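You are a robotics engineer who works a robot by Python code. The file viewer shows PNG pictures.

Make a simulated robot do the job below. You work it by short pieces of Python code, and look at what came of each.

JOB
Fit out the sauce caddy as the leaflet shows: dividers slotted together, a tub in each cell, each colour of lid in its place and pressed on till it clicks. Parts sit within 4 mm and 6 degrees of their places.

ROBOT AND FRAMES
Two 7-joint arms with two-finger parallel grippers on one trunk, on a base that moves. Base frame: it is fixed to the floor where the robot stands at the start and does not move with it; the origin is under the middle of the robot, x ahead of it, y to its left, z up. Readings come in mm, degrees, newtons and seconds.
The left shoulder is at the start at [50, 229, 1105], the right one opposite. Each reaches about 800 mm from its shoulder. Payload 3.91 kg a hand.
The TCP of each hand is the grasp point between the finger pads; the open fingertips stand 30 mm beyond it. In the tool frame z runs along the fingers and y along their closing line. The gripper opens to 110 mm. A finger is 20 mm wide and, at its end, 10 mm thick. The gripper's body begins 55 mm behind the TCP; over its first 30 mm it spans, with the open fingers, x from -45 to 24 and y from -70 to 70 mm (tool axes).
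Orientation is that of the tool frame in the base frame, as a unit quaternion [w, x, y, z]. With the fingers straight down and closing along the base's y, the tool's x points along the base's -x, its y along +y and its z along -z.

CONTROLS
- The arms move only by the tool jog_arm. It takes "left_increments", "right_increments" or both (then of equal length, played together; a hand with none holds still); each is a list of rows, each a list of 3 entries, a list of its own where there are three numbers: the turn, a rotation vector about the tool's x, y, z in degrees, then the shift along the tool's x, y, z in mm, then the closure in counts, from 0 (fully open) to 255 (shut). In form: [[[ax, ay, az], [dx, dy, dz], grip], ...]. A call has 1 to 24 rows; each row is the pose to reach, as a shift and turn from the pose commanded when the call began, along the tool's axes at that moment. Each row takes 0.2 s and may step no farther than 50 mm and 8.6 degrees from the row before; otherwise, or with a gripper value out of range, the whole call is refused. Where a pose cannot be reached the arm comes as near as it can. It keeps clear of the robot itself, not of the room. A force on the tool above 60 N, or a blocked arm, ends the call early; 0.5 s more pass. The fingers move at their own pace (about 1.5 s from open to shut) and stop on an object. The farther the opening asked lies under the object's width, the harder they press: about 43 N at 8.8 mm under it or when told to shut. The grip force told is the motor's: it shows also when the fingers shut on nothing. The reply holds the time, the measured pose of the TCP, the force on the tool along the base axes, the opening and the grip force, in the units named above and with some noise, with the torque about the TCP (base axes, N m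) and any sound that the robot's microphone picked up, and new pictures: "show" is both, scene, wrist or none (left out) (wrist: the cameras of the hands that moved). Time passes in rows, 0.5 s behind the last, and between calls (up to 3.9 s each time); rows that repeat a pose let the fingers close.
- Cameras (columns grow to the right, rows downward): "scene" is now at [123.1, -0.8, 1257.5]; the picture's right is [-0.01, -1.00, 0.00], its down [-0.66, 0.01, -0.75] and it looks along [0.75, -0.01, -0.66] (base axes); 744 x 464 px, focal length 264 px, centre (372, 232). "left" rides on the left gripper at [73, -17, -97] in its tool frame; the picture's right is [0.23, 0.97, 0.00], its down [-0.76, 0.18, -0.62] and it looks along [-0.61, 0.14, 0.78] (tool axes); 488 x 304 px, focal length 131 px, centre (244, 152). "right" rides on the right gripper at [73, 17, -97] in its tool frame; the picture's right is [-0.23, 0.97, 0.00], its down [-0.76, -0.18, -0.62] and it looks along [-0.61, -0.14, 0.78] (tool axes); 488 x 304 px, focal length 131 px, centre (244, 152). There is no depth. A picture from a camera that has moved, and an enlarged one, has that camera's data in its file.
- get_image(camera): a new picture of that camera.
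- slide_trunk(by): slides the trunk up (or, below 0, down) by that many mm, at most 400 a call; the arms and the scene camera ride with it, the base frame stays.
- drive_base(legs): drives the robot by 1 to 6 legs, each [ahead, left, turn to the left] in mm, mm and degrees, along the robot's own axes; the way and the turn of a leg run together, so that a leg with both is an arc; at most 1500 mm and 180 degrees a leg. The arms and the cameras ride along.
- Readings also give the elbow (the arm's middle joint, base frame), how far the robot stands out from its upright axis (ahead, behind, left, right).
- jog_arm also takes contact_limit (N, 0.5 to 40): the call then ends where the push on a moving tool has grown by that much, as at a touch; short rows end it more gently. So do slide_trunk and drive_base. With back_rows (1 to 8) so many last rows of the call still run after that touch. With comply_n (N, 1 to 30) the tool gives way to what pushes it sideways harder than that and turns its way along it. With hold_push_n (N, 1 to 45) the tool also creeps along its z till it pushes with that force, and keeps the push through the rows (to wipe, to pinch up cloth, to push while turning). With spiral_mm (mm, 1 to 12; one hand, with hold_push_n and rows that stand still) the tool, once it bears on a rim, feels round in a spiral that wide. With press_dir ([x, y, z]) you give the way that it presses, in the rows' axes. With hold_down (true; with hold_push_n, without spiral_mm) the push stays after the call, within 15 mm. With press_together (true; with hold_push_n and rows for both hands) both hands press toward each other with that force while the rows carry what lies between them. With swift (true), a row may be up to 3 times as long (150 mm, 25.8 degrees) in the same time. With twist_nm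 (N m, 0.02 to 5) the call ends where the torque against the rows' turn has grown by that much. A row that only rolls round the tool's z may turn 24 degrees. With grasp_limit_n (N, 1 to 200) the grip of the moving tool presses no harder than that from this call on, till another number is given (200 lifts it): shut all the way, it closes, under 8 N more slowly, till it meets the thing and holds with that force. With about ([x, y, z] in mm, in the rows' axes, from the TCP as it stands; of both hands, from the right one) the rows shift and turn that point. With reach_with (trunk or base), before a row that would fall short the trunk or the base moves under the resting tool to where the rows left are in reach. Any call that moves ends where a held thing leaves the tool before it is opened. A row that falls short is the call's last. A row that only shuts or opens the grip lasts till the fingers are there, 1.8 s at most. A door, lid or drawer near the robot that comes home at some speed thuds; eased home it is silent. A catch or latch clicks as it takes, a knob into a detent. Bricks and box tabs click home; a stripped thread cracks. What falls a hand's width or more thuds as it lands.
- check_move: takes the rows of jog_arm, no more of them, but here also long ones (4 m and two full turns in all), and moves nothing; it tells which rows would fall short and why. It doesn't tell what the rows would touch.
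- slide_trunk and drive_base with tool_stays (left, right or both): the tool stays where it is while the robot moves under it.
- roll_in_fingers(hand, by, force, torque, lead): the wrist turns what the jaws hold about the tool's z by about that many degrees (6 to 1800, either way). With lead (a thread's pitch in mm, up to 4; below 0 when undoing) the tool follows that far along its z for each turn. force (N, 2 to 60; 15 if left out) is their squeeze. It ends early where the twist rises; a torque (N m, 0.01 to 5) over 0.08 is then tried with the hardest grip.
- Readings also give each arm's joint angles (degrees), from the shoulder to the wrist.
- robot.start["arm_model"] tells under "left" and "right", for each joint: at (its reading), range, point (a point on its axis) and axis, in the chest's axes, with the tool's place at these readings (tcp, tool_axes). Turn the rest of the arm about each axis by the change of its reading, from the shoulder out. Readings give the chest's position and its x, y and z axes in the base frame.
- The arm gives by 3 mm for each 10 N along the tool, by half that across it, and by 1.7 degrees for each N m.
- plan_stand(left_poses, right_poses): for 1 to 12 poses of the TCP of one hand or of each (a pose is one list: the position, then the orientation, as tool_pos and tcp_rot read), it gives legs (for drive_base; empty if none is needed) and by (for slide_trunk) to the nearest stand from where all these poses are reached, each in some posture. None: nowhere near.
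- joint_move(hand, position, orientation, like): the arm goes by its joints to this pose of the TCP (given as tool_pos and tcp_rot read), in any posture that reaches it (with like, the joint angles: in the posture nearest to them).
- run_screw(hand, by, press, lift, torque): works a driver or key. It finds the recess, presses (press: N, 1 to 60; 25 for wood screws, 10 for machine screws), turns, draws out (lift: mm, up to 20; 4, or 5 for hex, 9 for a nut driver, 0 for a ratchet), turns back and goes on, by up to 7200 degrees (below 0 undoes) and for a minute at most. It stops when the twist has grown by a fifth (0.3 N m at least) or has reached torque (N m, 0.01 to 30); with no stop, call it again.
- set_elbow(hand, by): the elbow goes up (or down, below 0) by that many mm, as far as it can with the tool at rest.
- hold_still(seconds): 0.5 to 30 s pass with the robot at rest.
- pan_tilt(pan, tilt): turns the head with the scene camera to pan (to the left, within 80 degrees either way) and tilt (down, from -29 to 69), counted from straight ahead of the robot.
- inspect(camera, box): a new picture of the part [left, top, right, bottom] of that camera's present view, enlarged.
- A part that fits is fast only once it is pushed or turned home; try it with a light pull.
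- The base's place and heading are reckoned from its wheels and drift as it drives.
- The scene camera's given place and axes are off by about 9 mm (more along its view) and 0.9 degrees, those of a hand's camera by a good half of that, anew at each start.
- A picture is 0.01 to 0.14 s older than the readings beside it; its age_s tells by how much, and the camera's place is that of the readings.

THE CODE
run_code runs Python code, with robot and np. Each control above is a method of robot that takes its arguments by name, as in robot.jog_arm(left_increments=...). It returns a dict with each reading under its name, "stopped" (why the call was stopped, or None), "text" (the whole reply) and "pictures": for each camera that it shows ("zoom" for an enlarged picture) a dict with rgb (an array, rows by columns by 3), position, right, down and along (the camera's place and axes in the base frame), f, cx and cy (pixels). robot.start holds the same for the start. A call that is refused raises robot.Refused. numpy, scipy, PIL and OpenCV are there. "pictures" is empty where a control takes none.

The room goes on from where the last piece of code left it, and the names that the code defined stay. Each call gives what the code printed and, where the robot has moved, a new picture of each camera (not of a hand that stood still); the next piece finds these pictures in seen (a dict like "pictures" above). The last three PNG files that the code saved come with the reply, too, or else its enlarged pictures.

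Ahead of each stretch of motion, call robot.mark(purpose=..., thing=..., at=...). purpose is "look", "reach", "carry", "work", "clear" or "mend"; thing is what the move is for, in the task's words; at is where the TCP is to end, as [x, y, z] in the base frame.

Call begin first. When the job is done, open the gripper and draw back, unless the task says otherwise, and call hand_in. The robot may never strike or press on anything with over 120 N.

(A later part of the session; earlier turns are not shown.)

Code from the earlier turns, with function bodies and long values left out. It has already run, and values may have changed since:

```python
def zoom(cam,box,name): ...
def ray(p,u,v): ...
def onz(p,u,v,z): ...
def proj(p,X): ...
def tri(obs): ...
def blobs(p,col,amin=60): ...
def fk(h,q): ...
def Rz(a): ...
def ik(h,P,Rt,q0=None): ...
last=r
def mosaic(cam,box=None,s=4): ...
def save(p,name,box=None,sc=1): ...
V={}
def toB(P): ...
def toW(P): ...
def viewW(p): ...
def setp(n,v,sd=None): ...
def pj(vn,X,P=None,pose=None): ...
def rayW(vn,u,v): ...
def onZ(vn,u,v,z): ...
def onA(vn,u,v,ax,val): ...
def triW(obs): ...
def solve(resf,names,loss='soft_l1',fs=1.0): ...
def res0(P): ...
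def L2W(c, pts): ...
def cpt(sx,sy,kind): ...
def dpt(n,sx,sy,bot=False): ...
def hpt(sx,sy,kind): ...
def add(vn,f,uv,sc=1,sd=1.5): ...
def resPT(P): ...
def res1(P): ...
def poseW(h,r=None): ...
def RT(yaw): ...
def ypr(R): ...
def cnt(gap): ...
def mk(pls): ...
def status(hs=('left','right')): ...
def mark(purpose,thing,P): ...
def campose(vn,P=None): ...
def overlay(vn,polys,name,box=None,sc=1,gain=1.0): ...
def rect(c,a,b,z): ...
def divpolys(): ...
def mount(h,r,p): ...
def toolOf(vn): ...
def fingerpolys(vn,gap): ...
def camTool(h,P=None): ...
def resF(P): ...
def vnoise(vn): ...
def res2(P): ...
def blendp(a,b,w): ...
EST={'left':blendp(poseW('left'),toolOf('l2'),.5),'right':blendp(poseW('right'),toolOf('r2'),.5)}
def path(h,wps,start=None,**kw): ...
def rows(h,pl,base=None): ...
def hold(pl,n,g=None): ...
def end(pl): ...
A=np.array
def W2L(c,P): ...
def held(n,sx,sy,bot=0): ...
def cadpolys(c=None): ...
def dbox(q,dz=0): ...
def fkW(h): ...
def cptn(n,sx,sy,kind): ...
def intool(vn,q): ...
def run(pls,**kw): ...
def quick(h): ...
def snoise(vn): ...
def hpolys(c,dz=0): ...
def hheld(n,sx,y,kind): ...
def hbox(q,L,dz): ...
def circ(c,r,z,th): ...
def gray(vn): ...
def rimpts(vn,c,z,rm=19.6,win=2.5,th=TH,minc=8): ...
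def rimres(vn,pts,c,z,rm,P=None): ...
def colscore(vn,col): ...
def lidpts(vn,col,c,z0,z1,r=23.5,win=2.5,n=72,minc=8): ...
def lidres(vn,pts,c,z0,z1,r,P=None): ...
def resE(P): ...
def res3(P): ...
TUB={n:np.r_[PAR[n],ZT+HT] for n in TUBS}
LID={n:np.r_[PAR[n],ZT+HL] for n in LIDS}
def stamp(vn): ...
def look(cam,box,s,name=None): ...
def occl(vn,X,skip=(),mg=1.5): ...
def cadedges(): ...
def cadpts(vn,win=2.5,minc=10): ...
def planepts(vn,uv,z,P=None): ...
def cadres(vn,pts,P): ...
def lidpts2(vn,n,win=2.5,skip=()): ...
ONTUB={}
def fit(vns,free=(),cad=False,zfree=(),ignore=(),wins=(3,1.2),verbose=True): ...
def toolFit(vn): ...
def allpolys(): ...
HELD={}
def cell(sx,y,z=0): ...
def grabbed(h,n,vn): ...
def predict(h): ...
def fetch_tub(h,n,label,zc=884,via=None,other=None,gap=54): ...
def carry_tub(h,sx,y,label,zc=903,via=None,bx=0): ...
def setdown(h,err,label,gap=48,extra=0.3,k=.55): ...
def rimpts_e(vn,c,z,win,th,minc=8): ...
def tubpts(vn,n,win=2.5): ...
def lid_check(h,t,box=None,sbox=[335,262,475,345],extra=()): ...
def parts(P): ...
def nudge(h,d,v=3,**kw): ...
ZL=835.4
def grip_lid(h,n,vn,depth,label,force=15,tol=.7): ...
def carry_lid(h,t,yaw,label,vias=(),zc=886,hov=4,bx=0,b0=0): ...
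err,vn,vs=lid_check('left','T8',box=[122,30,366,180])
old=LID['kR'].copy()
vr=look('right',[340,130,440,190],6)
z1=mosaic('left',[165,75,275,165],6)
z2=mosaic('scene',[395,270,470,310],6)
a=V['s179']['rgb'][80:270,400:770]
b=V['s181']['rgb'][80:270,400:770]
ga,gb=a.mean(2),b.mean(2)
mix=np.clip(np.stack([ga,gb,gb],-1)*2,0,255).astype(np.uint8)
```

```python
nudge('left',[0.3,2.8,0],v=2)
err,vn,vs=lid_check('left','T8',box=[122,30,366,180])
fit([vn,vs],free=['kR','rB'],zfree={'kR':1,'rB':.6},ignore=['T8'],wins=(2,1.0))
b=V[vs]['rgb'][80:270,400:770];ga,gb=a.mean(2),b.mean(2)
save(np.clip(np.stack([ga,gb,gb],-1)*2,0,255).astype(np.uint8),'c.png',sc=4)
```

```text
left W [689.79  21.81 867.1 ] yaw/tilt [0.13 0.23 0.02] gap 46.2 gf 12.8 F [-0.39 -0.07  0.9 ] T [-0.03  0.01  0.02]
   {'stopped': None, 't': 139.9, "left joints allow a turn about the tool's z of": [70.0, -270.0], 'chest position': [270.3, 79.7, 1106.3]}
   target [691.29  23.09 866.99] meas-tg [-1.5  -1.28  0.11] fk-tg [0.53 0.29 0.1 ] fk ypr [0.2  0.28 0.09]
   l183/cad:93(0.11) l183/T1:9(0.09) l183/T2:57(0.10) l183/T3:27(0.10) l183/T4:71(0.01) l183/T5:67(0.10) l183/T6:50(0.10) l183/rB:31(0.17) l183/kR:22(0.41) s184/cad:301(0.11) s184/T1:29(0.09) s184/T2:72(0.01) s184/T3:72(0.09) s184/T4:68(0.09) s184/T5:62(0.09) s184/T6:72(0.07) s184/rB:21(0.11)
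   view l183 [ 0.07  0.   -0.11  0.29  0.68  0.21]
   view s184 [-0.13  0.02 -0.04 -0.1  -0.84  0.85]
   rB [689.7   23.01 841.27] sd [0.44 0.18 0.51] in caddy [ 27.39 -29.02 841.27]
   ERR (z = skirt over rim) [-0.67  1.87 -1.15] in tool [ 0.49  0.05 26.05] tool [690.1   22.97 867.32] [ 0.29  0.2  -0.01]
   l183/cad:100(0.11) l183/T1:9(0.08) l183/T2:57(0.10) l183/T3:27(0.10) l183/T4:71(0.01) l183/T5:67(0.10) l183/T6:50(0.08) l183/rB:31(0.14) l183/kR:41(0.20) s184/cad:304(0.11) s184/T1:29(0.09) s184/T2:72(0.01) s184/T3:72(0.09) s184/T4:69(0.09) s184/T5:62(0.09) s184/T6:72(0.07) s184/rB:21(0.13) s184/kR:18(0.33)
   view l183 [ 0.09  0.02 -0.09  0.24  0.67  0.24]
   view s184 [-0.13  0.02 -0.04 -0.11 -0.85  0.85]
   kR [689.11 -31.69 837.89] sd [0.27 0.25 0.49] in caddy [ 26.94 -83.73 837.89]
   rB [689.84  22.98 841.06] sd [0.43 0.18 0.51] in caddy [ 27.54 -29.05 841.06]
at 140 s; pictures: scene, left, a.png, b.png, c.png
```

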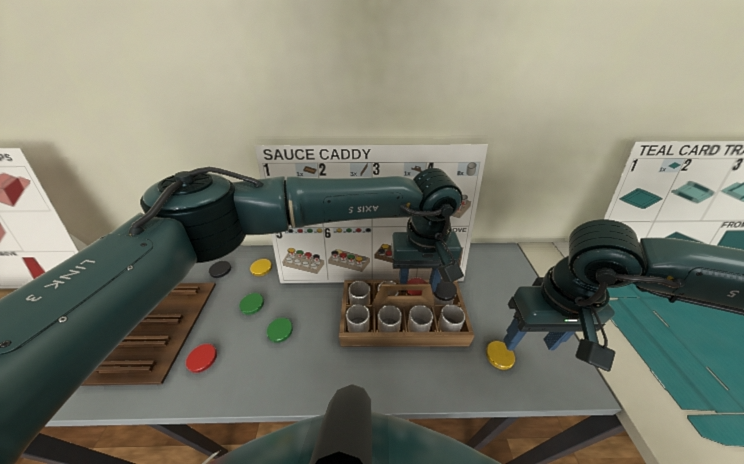

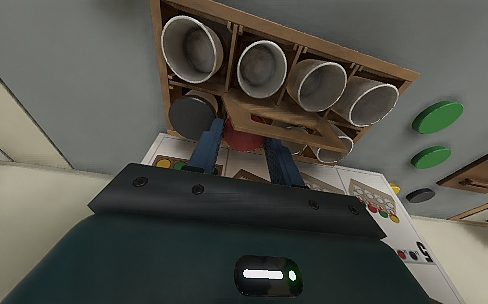

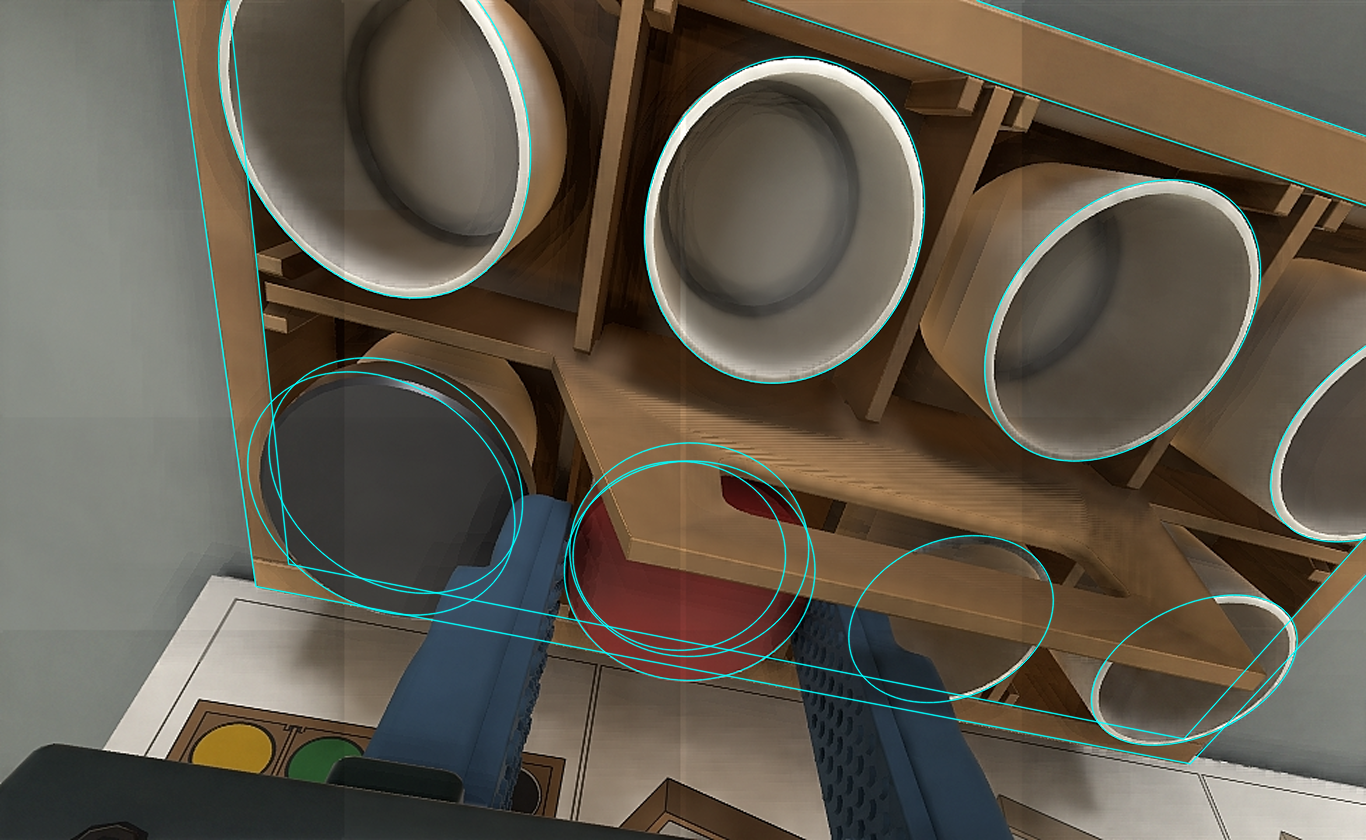

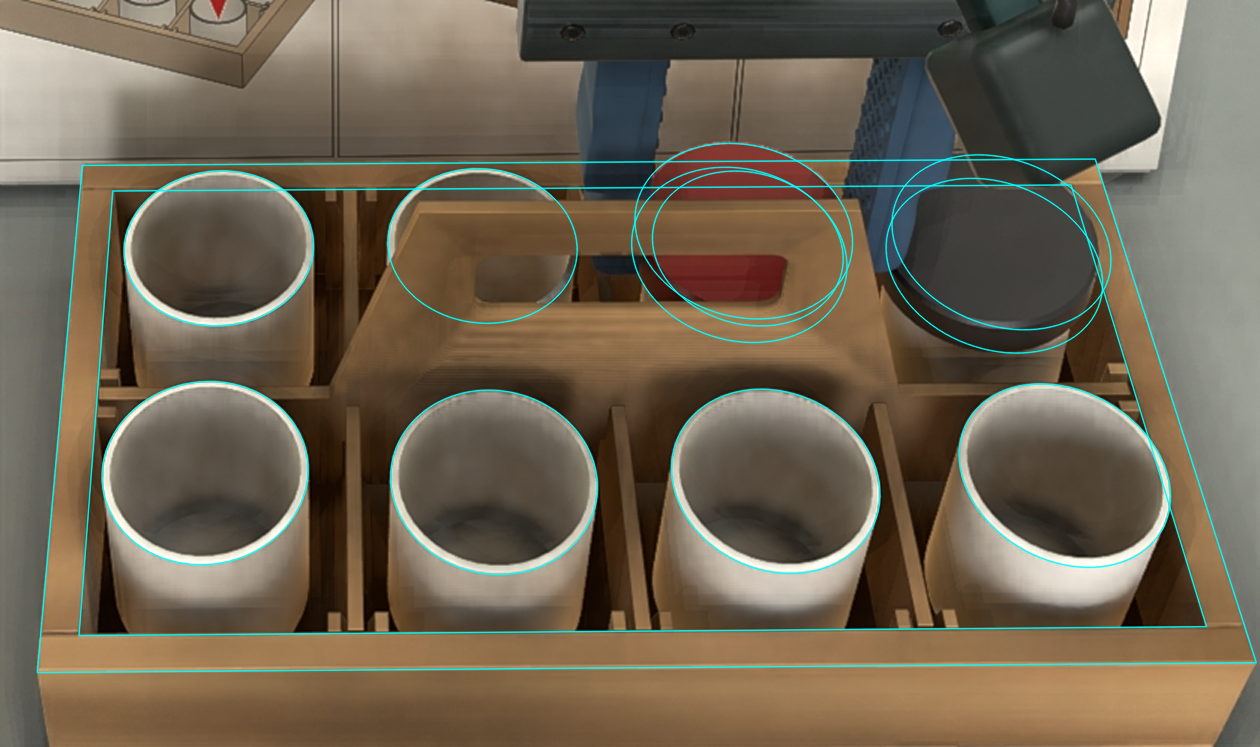

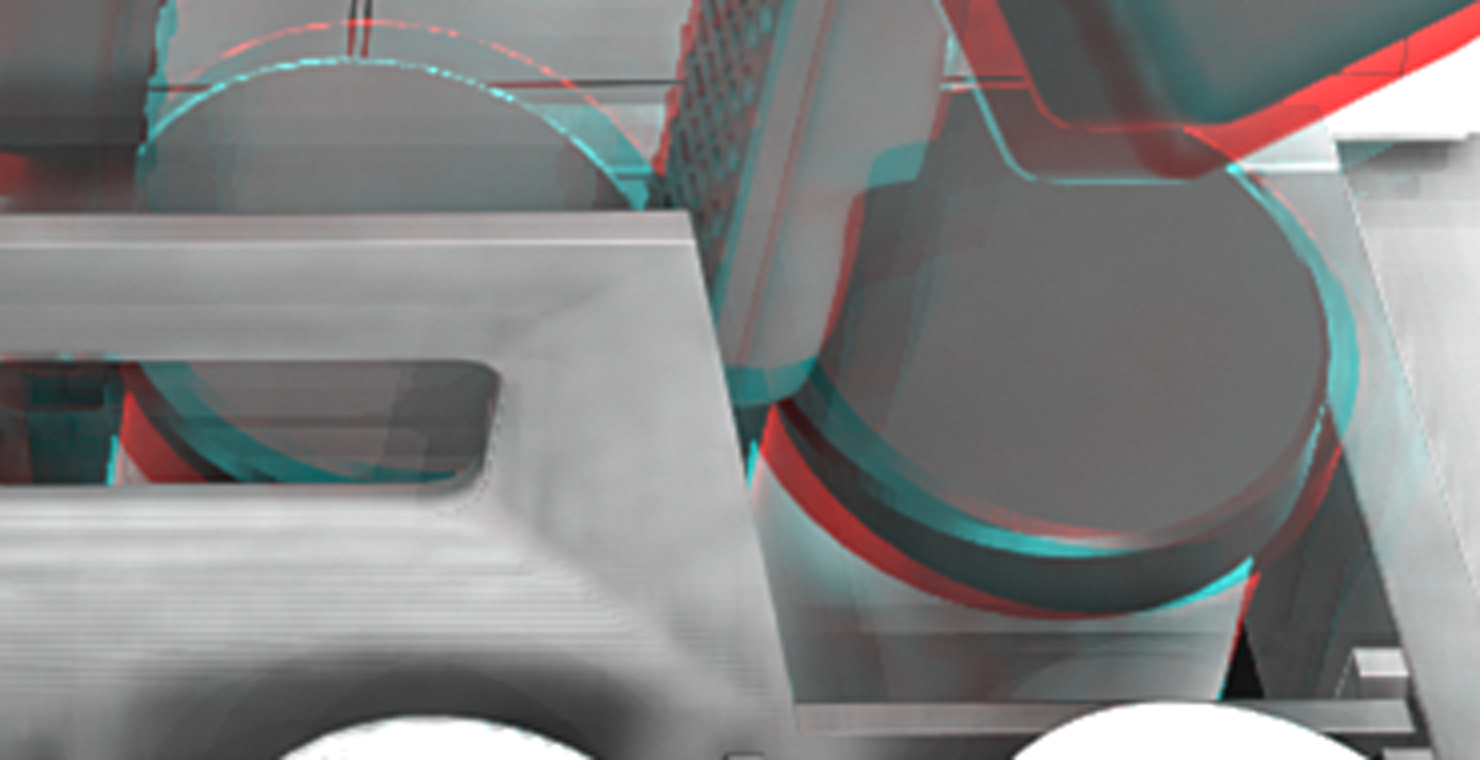

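```python
h='left';p0,Rc=EST[h]
mark('clear','red lid',p0+[0,0,8])
pl=[(p0,Rc,cnt(51.5)),(p0+[0,0,2],Rc,cnt(51.5)),(p0+[0,0,6.5],Rc,cnt(51.5)),(p0+[0,0,8],Rc,cnt(51.5)),(p0+[0,0,8],Rc,cnt(14))]
run({h:pl})
n,o=HELD.pop(h);ONTUB['rB']='T8';LID['rB']=A([690,22.3,837.]);LID['kR']=A([690.5,-35,ZL])
vn=look(h,[122,30,366,180],4);vs=look('scene',[335,262,475,345],6)
fit([vn,vs],free=['kR','rB'],zfree={'kR':1,'rB':3},wins=(4,2,1.0));print(toolFit(vn)[0])
overlay(vn,allpolys(),'a.png',None,1.4,1.3);overlay(vs,allpolys(),'b.png',None,1.5,1.2)
```

```text
left W [690.19  21.27 874.5 ] yaw/tilt [0.13 0.23 0.02] gap 14.0 gf 0.0 F [-0.12  0.08  0.3 ] T [ 0.02 -0.03  0.01]
   {'stopped': None, 't': 143.7, "left joints allow a turn about the tool's z of": [70.0, -270.0], 'chest position': [270.3, 79.7, 1106.3]}
   target [690.76  22.65 875.03] meas-tg [-0.57 -1.37 -0.53] fk-tg [ 0.98 -1.15  0.01] fk ypr [ 0.19  0.23 -0.05]
   l185/cad:115(0.18) l185/T1:27(0.10) l185/T2:59(0.10) l185/T3:32(0.10) l185/T4:71(0.01) l185/T5:69(0.10) l185/T6:50(0.09) l185/rB:12(0.10) l185/kR:54(0.06) s186/cad:307(0.11) s186/T1:29(0.09) s186/T2:72(0.00) s186/T3:72(0.10) s186/T4:67(0.09) s186/T5:62(0.09) s186/T6:72(0.08) s186/kR:30(0.06)
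   view l185 [ 0.08  0.05 -0.1   0.11  0.61  0.52]
   view s186 [-0.15  0.02 -0.02 -0.01 -1.02  0.98]
   kR [690.17 -35.29 835.92] sd [0.22 0.15 0.36] in caddy [ 28.02 -87.32 835.92]
   rB [690.24  21.99 837.36] sd [1.01 0.26 1.38] in caddy [ 27.94 -30.04 837.36]
[690.57  21.91 875.06]
at 144 s; pictures: scene, left, a.png, b.png
```

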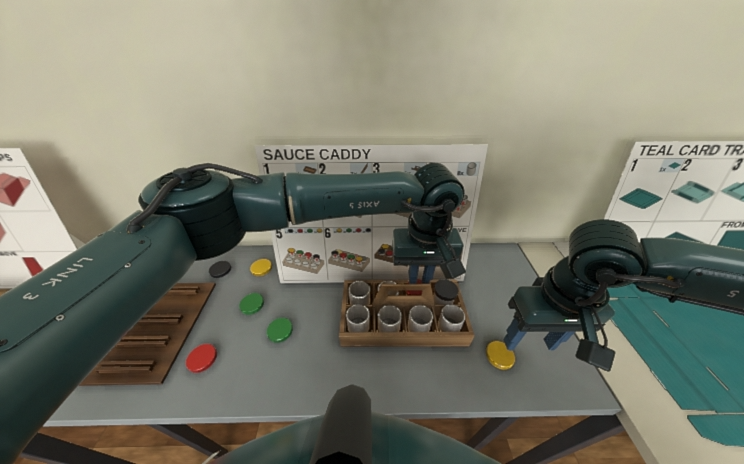

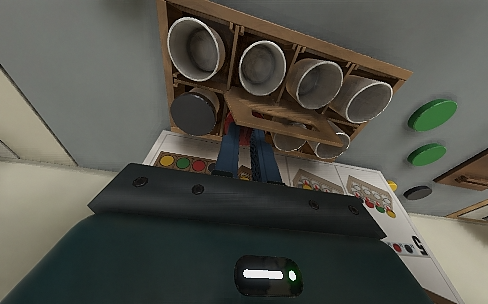

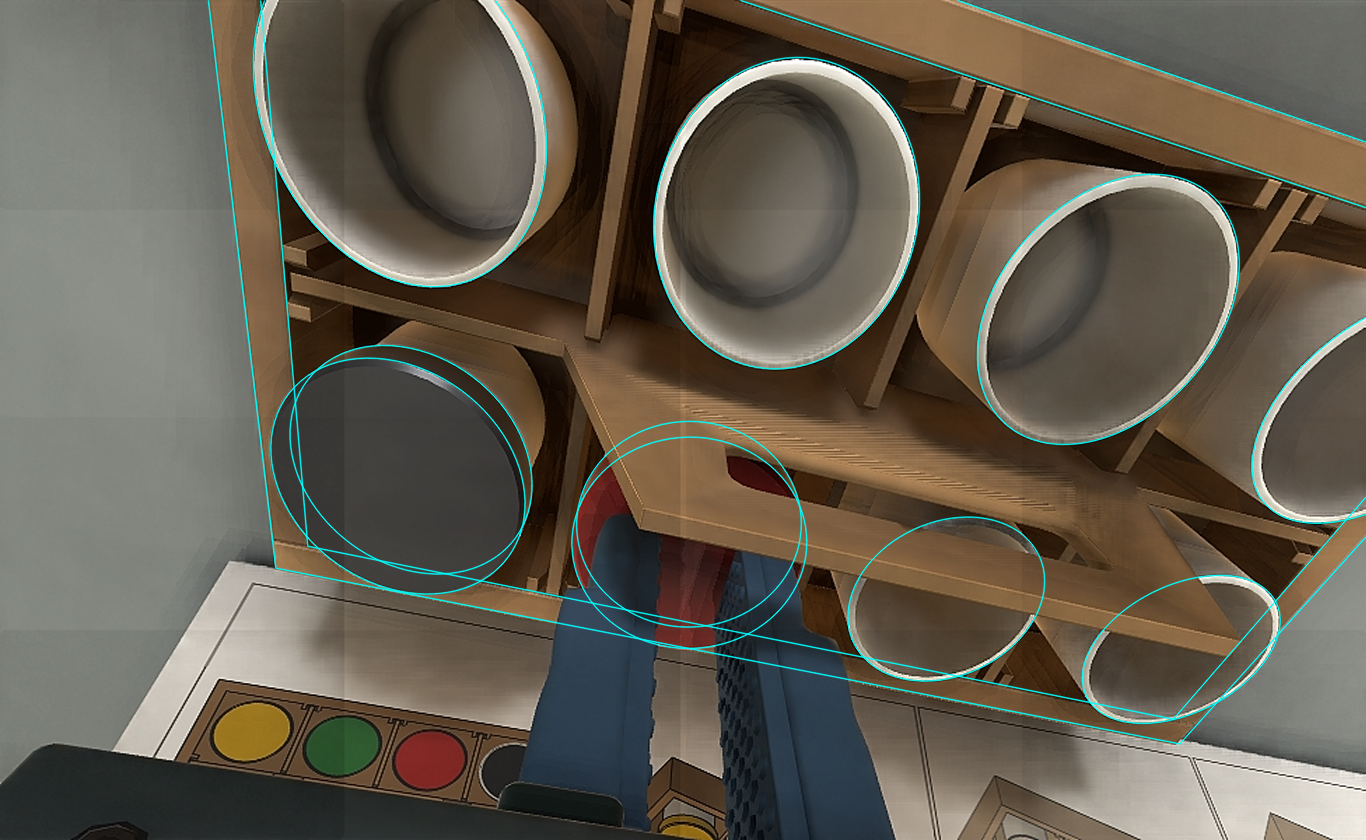

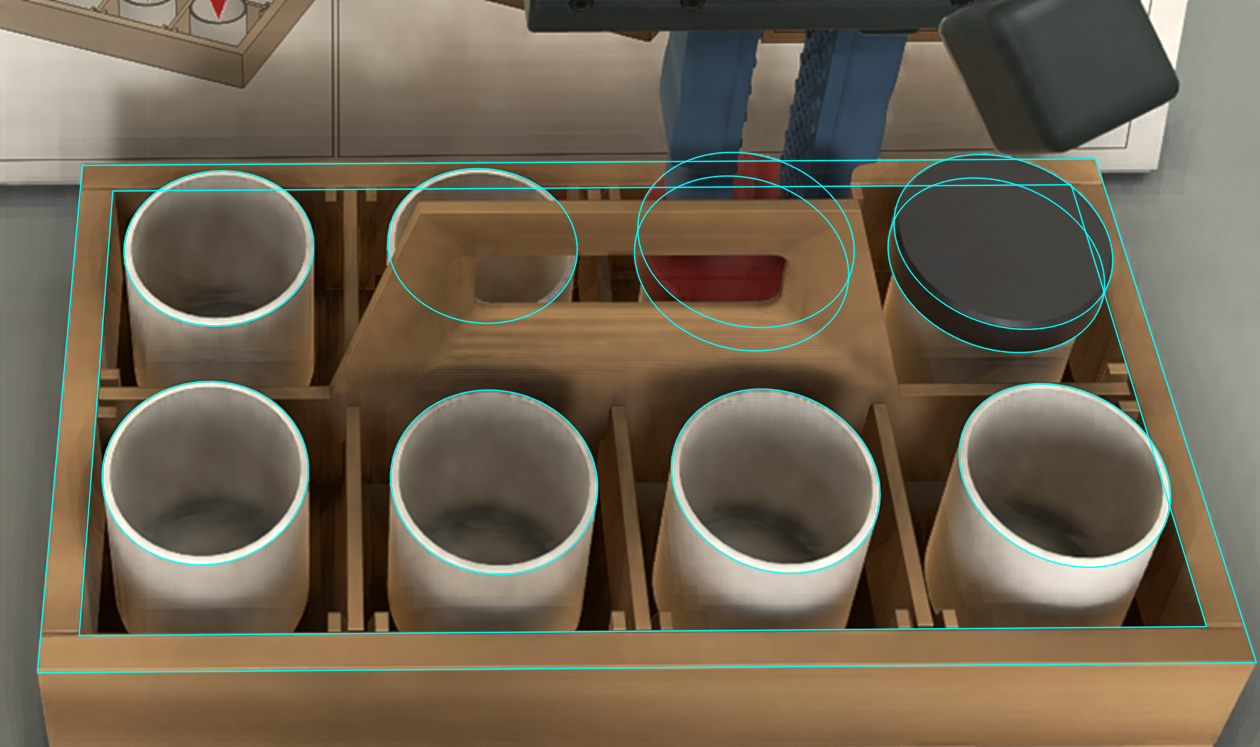

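```python
mark('work','red lid',EST['left'][0]-[0,0,9])
nudge('left',[0,0,-14],v=2.2,contact_limit=8)
vn=look('left',[122,30,366,180],4);fit([vn],free=['rB'],zfree={'rB':2},wins=(2,1.0));print(toolFit(vn)[0])
overlay(vn,allpolys(),'a.png',None,1.4,1.3)
```

```text
left W [691.58  22.03 867.2 ] yaw/tilt [0.13 0.23 0.02] gap 14.0 gf 0.1 F [-1.1  -0.09  1.5 ] T [ 0.02 -0.01  0.  ]
   {'stopped': "stopped in row 6 (left hand): the force on the tool changed by as much as was asked; the commanded pose now lies on the row's line, as far along as the tool got", 't': 145.5, "left joints allow a turn about the tool's z of": [70.0, -270.0], 'chest position': [270.2, 79.7, 1106.3], 'heard': 'snap', 'stopped in row 6 (left hand)': "the force on the tool changed by as much as was asked; the commanded pose now lies on the row's line, as far along as the tool got"}
   target [690.56  22.17 860.84] meas-tg [ 1.02 -0.14  6.36] fk-tg [ 1.69 -0.68  6.31] fk ypr [0.21 0.22 0.08]
   l187/cad:96(0.10) l187/T1:23(0.11) l187/T2:55(0.08) l187/T3:25(0.09) l187/T4:72(0.08) l187/T5:68(0.10) l187/T6:49(0.02) l187/rB:8(0.13) l187/kR:54(0.04)
   view l187 [ 0.1   0.02 -0.11  0.54  0.73 -0.33]
   rB [689.69  22.83 837.13] sd [1.46 0.43 1.89] in caddy [ 27.39 -29.2  837.13]
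[691.07  21.35 867.56]
at 146 s; pictures: scene, left, a.png
```

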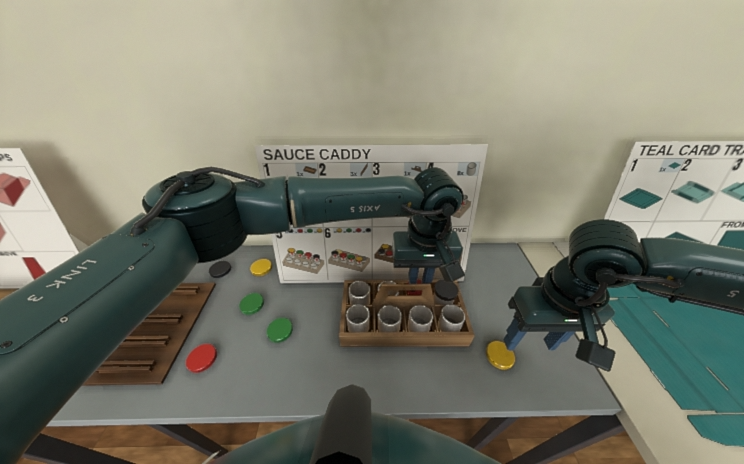

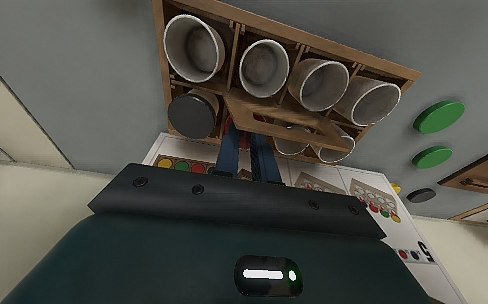

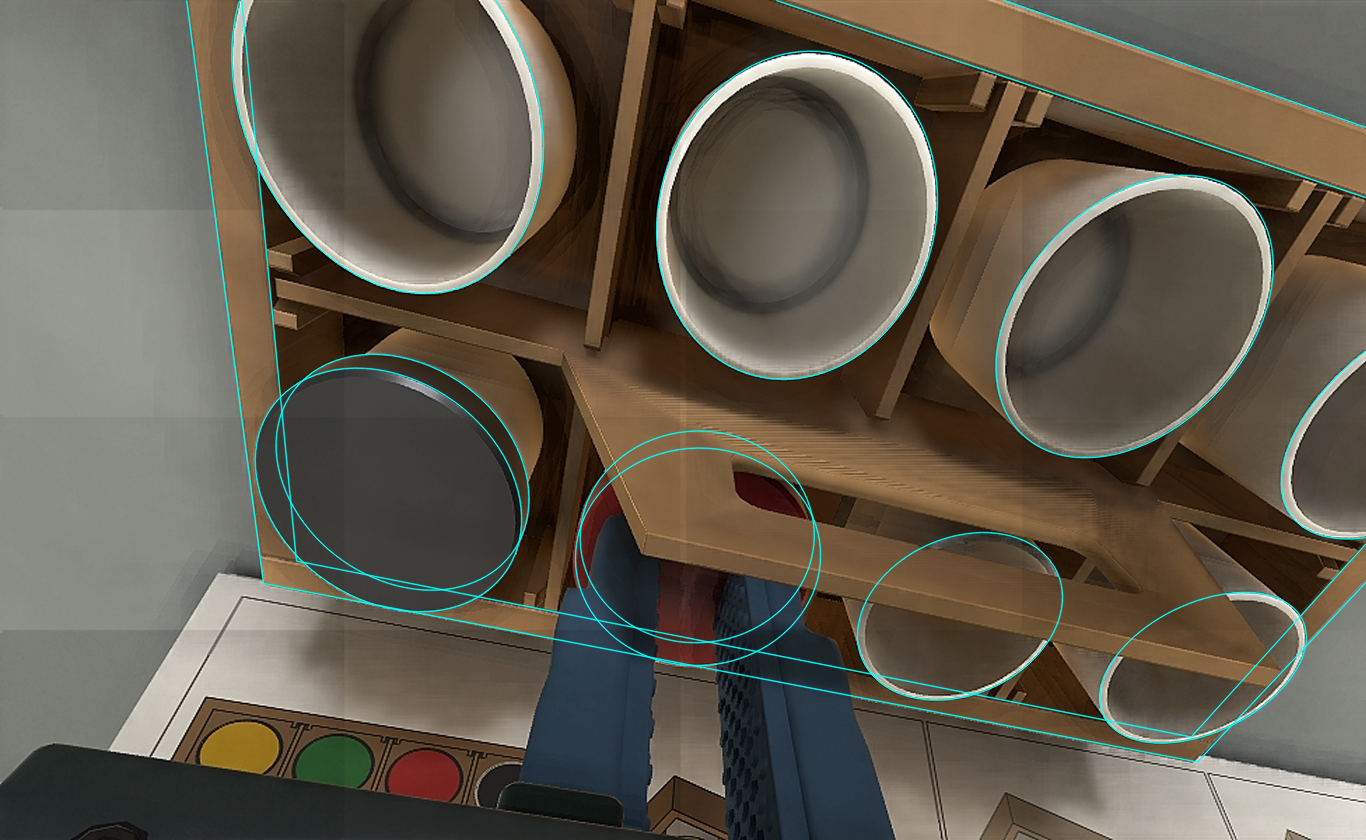

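```python
LID['rB']=A([690.2,22.2,ZL]);TUB['T8'][:2]=LID['rB'][:2];TUB['T7'][:2]=LID['kR'][:2]
def goto_lid(h,n,label,vias=(),zc=884,yaw=0,other=None,gap=57,up=True):
    p0,Rc=EST[h];tg=np.r_[LID[n][:2],826];top=tg.copy();top[2]=zc-14
    wps=([(A([p0[0],p0[1],zc]),Rc,20)] if up else [])+[(A(v[:3],float),RT(v[3]),40) for v in vias]+[(top,RT(yaw),36),(tg,RT(yaw),12)]
    pl=path(h,wps,blend=([8] if up else [])+[30]*len(vias)+[18],ease=1.4,grip=cnt(gap),gat=.15)
    print('rows',len(pl));mark('reach',label,tg-[0,0,10])
    run({h:pl,**(other or {})})
    vn=look(h,[160,60,350,180] if h=='left' else [183,60,400,180],4);fit([vn],verbose=False);P,R=toolFit(vn);print('   lid in tool',R.T@(LID[n]-P))
    return vn
def survey(free=(),zf=.01):
    vs=look('scene',[335,262,475,345],6)
    fit([vs],free=free,zfree={k:zf for k in free},wins=(2.5,1.0))
    for k in free:
        if k in ONTUB: TUB[ONTUB[k]][:2]=LID[k][:2]
    overlay(vs,allpolys(),'b.png',None,1.5,1.2);return vs
LID['kR'][2]=ZL
vn=goto_lid('left','gB','green lid (after pressing the red one)',vias=[(695,190,886,0)])
vs=survey(['rB','kR'])
v2=grip_lid('left','gB',vn,2.3,'green lid',tol=.6)
```

```text
rows 14
left W [634.17 294.09 827.9 ] yaw/tilt [ 0.24 -0.33 -0.14] gap 56.9 gf 0.2 F [-0.21  0.06  0.4 ] T [-0.02 -0.01  0.03]
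   {'stopped': None, 't': 148.6, "left joints allow a turn about the tool's z of": [60.0, -280.0], 'chest position': [270.3, 79.7, 1106.3]}
   target [633.79 293.57 826.  ] meas-tg [0.38 0.52 1.9 ] fk-tg [1.88 0.44 1.64] fk ypr [ 0.13 -0.36 -0.12]
   lid in tool [ 0.43 -0.43 39.15]
   s189/cad:328(0.11) s189/T1:29(0.09) s189/T2:72(0.01) s189/T3:72(0.10) s189/T4:71(0.09) s189/T5:63(0.09) s189/T6:72(0.01) s189/rB:23(0.07) s189/kR:59(0.06)
   view s189 [-0.2   0.02 -0.02 -0.02 -1.39  0.92]
   rB [691.26  22.38 835.4 ] sd [0.15 0.23 0.01] in caddy [ 28.96 -29.65 835.4 ]
   kR [690.52 -35.42 835.4 ] sd [0.12 0.13 0.01] in caddy [ 28.37 -87.45 835.4 ]
left W [633.48 295.09 816.3 ] yaw/tilt [ 0.24 -0.33 -0.14] gap 56.9 gf 0.1 F [-0.06  0.9   0.6 ] T [-0.    0.01  0.  ]
   {'stopped': None, 't': 149.5, "left joints allow a turn about the tool's z of": [60.0, -280.0], 'chest position': [270.3, 79.7, 1106.3]}
   target [633.54 293.43 815.56] meas-tg [-0.06  1.66  0.74] fk-tg [1.64 0.74 1.1 ] fk ypr [ 0.19 -0.28 -0.13]
   lid in tool [-0.79 -0.74 27.36]
left W [633.48 295.09 816.3 ] yaw/tilt [ 0.24 -0.33 -0.14] gap 46.1 gf 12.5 F [ 0.7   0.63 -0.9 ] T [-0.02  0.03  0.01]
   {'stopped': None, 't': 150.8, "left joints allow a turn about the tool's z of": [60.0, -280.0], 'chest position': [270.3, 79.7, 1106.3]}
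   target [633.52 294.01 815.82] meas-tg [-0.04  1.08  0.48] fk-tg [ 0.97 -0.04  0.37] fk ypr [ 0.08 -0.3  -0.13]
   l191/gB:61(0.03)
   view l191 [-0.01 -0.   -0.   -0.02  0.17 -0.22]
   gB [633.74 295.08 789.45] sd [0.65 0.64 0.01] in caddy [-29.28 242.9  789.45]
   held gB in tool [-0.8   0.   27.38]
at 151 s; pictures: scene, left, b.png, a.png
```

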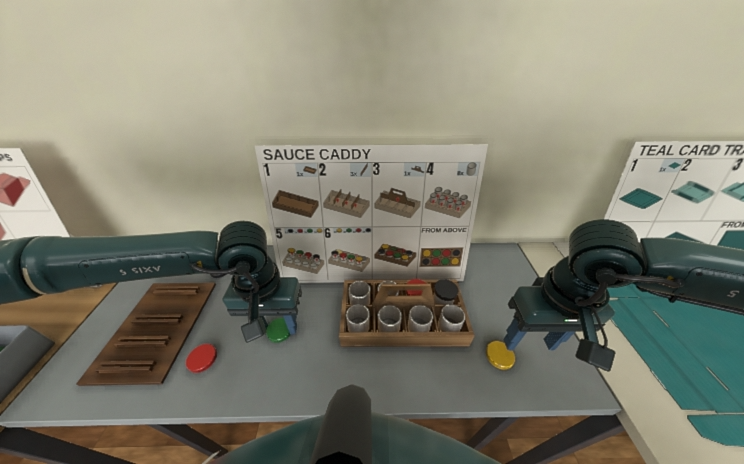

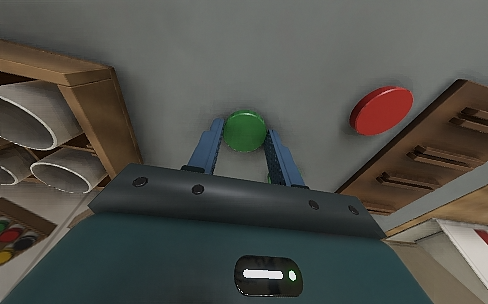

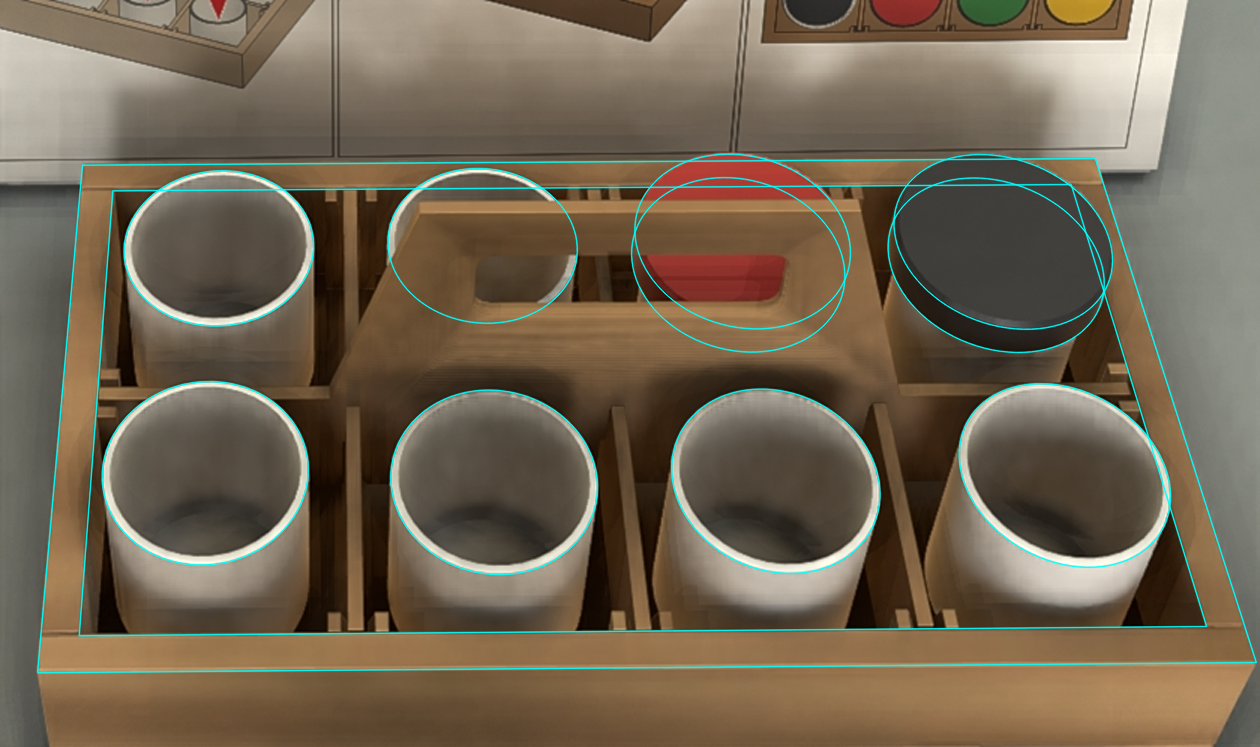

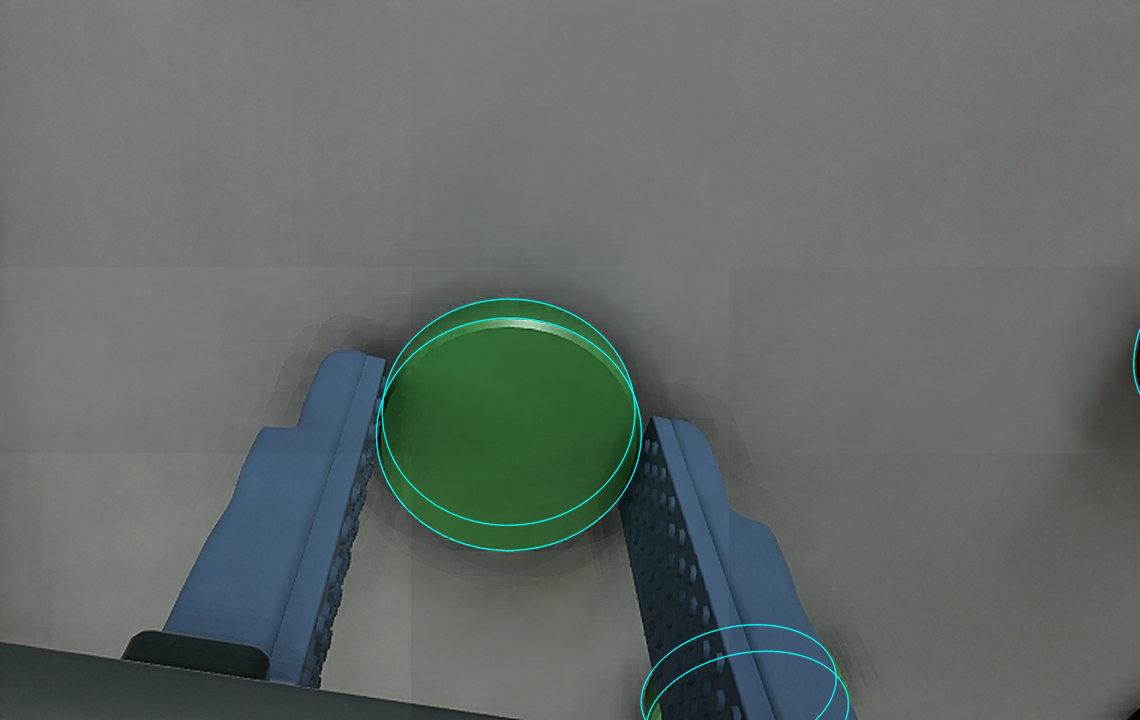

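```python
carry_lid('left','T1',0,'green lid',vias=[(700,200,888,0)],bx=4,b0=0.8,hov=4.5)
err,vn,vs=lid_check('left','T1',box=[122,30,366,180])
```

```text
rows 12
left W [690.96  79.09 873.8 ] yaw/tilt [-0.33  0.    0.  ] gap 46.1 gf 13.0 F [-0.18 -0.13  0.1 ] T [ 0.02 -0.03  0.  ]
   {'stopped': None, 't': 153.7, "left joints allow a turn about the tool's z of": [70.0, -270.0], 'chest position': [269.5, 81.5, 1105.7]}
   target [691.67  79.97 874.3 ] meas-tg [-0.7  -0.88 -0.5 ] fk-tg [-0.74 -0.23 -0.64] fk ypr [-0.31 -0.05  0.06]
   l192/cad:89(0.17) l192/T2:41(0.10) l192/T3:72(0.10) l192/T4:72(0.10) l192/T5:45(0.11) l192/T6:21(0.11) l192/rB:16(0.21) l192/gB:31(0.08) l192/kR:31(0.24) s193/cad:300(0.10) s193/T2:70(0.10) s193/T3:72(0.00) s193/T4:72(0.09) s193/T5:64(0.09) s193/T6:72(0.01) s193/gB:19(0.09) s193/kR:59(0.09)
   view l192 [ 0.07  0.11 -0.04 -1.06  0.02 -0.04]
   view s193 [-0.12  0.01 -0.01  0.03 -0.81  0.82]
   gB [691.49  78.09 845.9 ] sd [0.4  0.17 0.5 ] in caddy [ 29.03  26.06 845.9 ]
   ERR (z = skirt over rim) [-0.18 -1.88  3.48] in tool [-0.49 -0.21 27.35] tool [691.    78.26 873.25] [-0.22 -0.02  0.09]
at 154 s; pictures: scene, left, a.png, b.png
```

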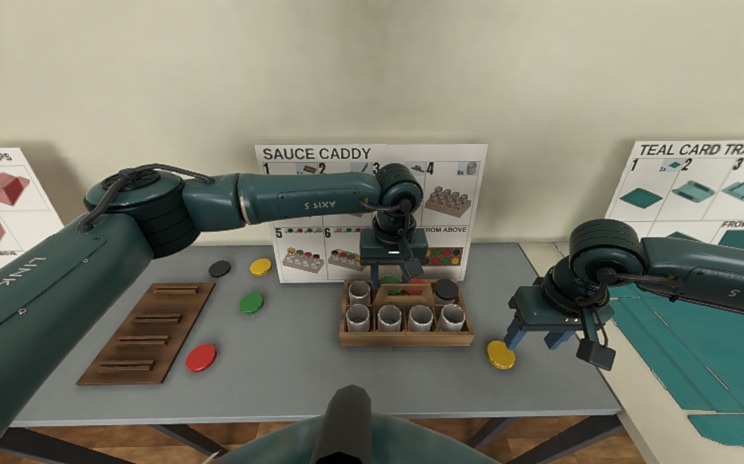

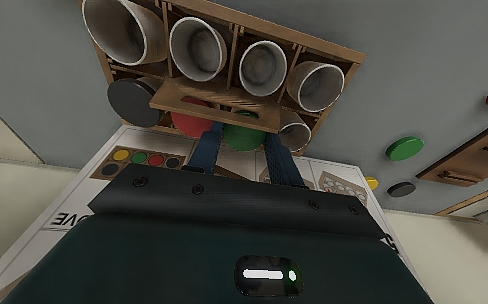

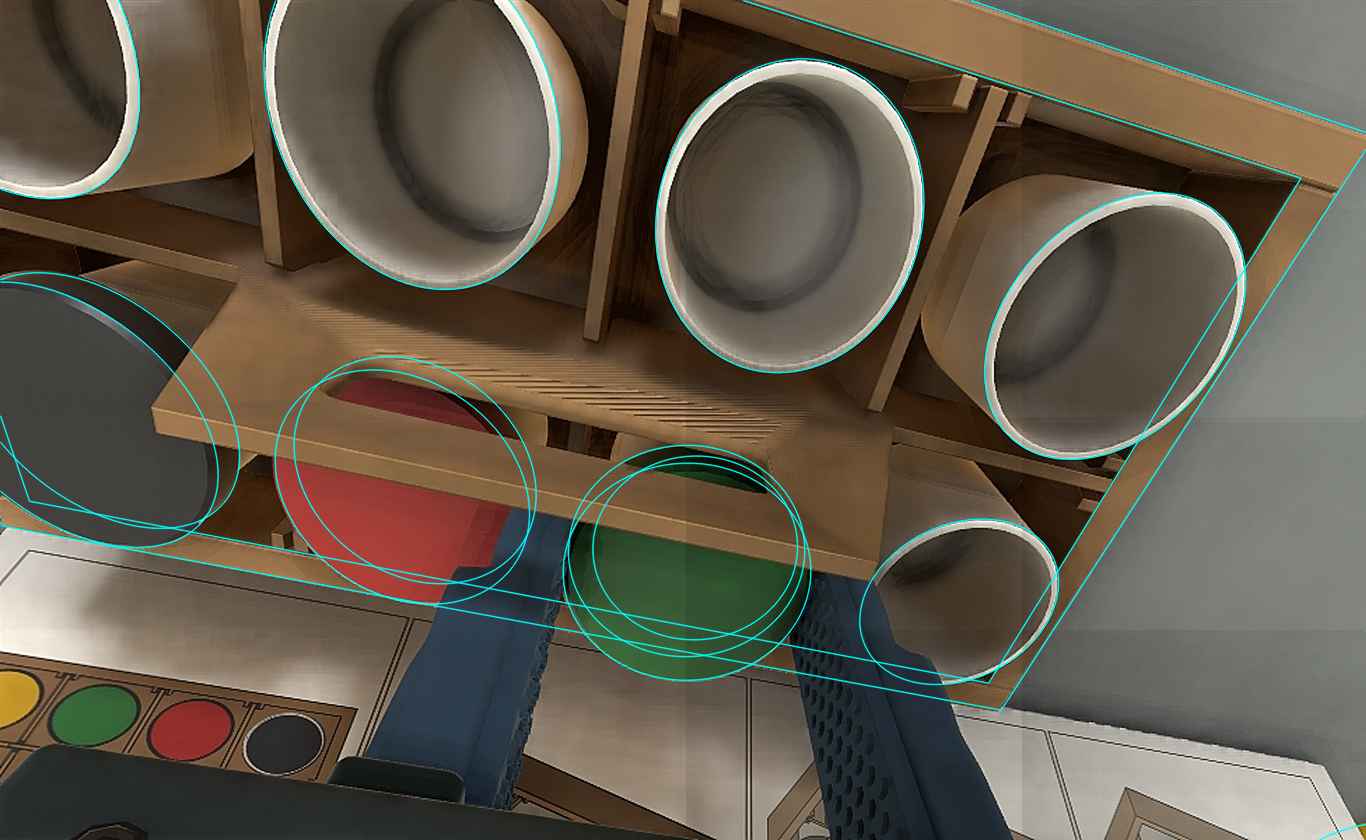

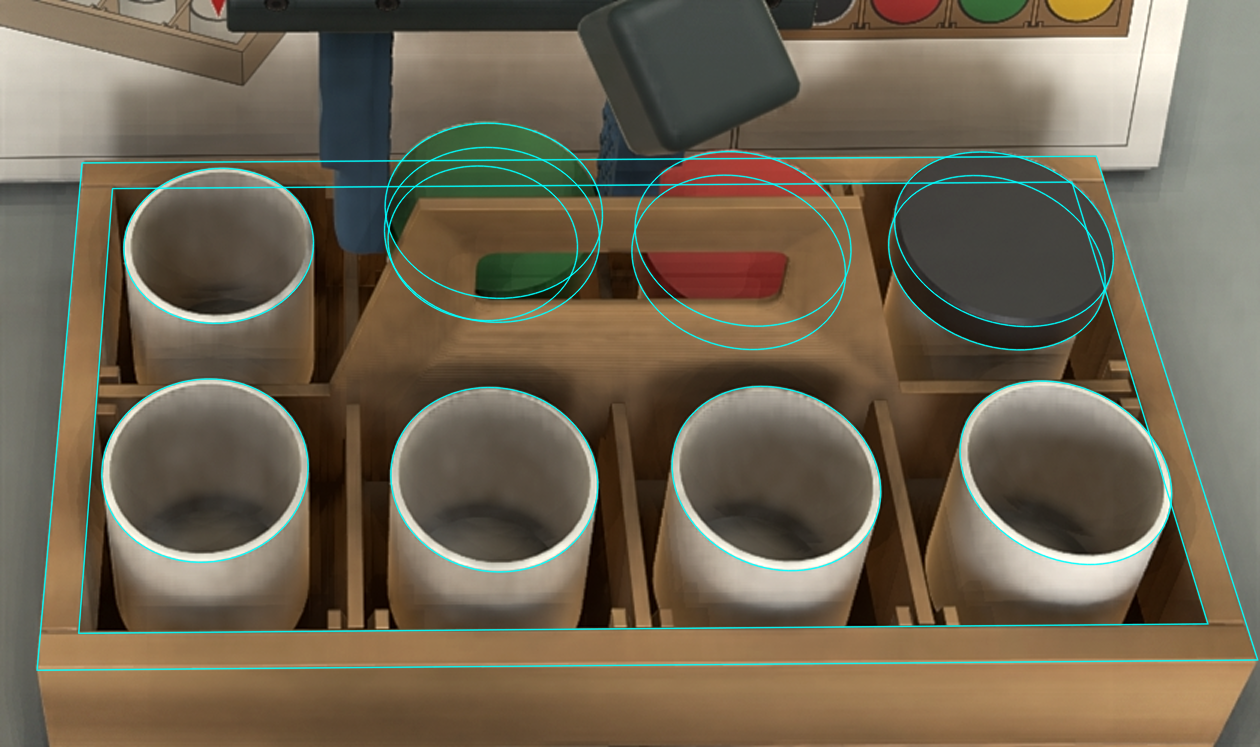

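```python
nudge('left',[0.1,1.7,-2.5])
err,vn,vs=lid_check('left','T1',box=[122,30,366,180])
```

```text
left W [692.62  81.21 870.9 ] yaw/tilt [-0.33  0.    0.  ] gap 46.1 gf 12.6 F [ 0.18  0.13 -0.6 ] T [0.   0.   0.03]
   {'stopped': None, 't': 154.4, "left joints allow a turn about the tool's z of": [70.0, -270.0], 'chest position': [269.5, 81.5, 1105.7]}
   target [691.52  81.36 871.63] meas-tg [ 1.1  -0.15 -0.73] fk-tg [ 0.66  0.68 -0.52] fk ypr [-0.34 -0.04  0.12]
   l194/cad:85(0.10) l194/T2:41(0.10) l194/T3:72(0.10) l194/T4:72(0.10) l194/T5:46(0.05) l194/T6:17(0.10) l194/rB:18(0.15) l194/gB:31(0.10) l194/kR:27(0.19) s195/cad:301(0.10) s195/T2:65(0.10) s195/T3:72(0.00) s195/T4:72(0.10) s195/T5:65(0.09) s195/T6:72(0.01) s195/gB:20(0.17) s195/kR:58(0.10)
   view l194 [ 0.05  0.09 -0.05 -0.33  0.    0.21]
   view s195 [-0.12  0.01 -0.01  0.01 -0.78  0.76]
   gB [692.34  80.02 843.66] sd [0.41 0.17 0.51] in caddy [ 29.89  28.   843.66]
   ERR (z = skirt over rim) [0.68 0.05 1.24] in tool [-0.45 -0.21 27.33] tool [691.93  80.17 871.  ] [-0.21 -0.07  0.13]
at 154 s; pictures: scene, a.png, b.png
```

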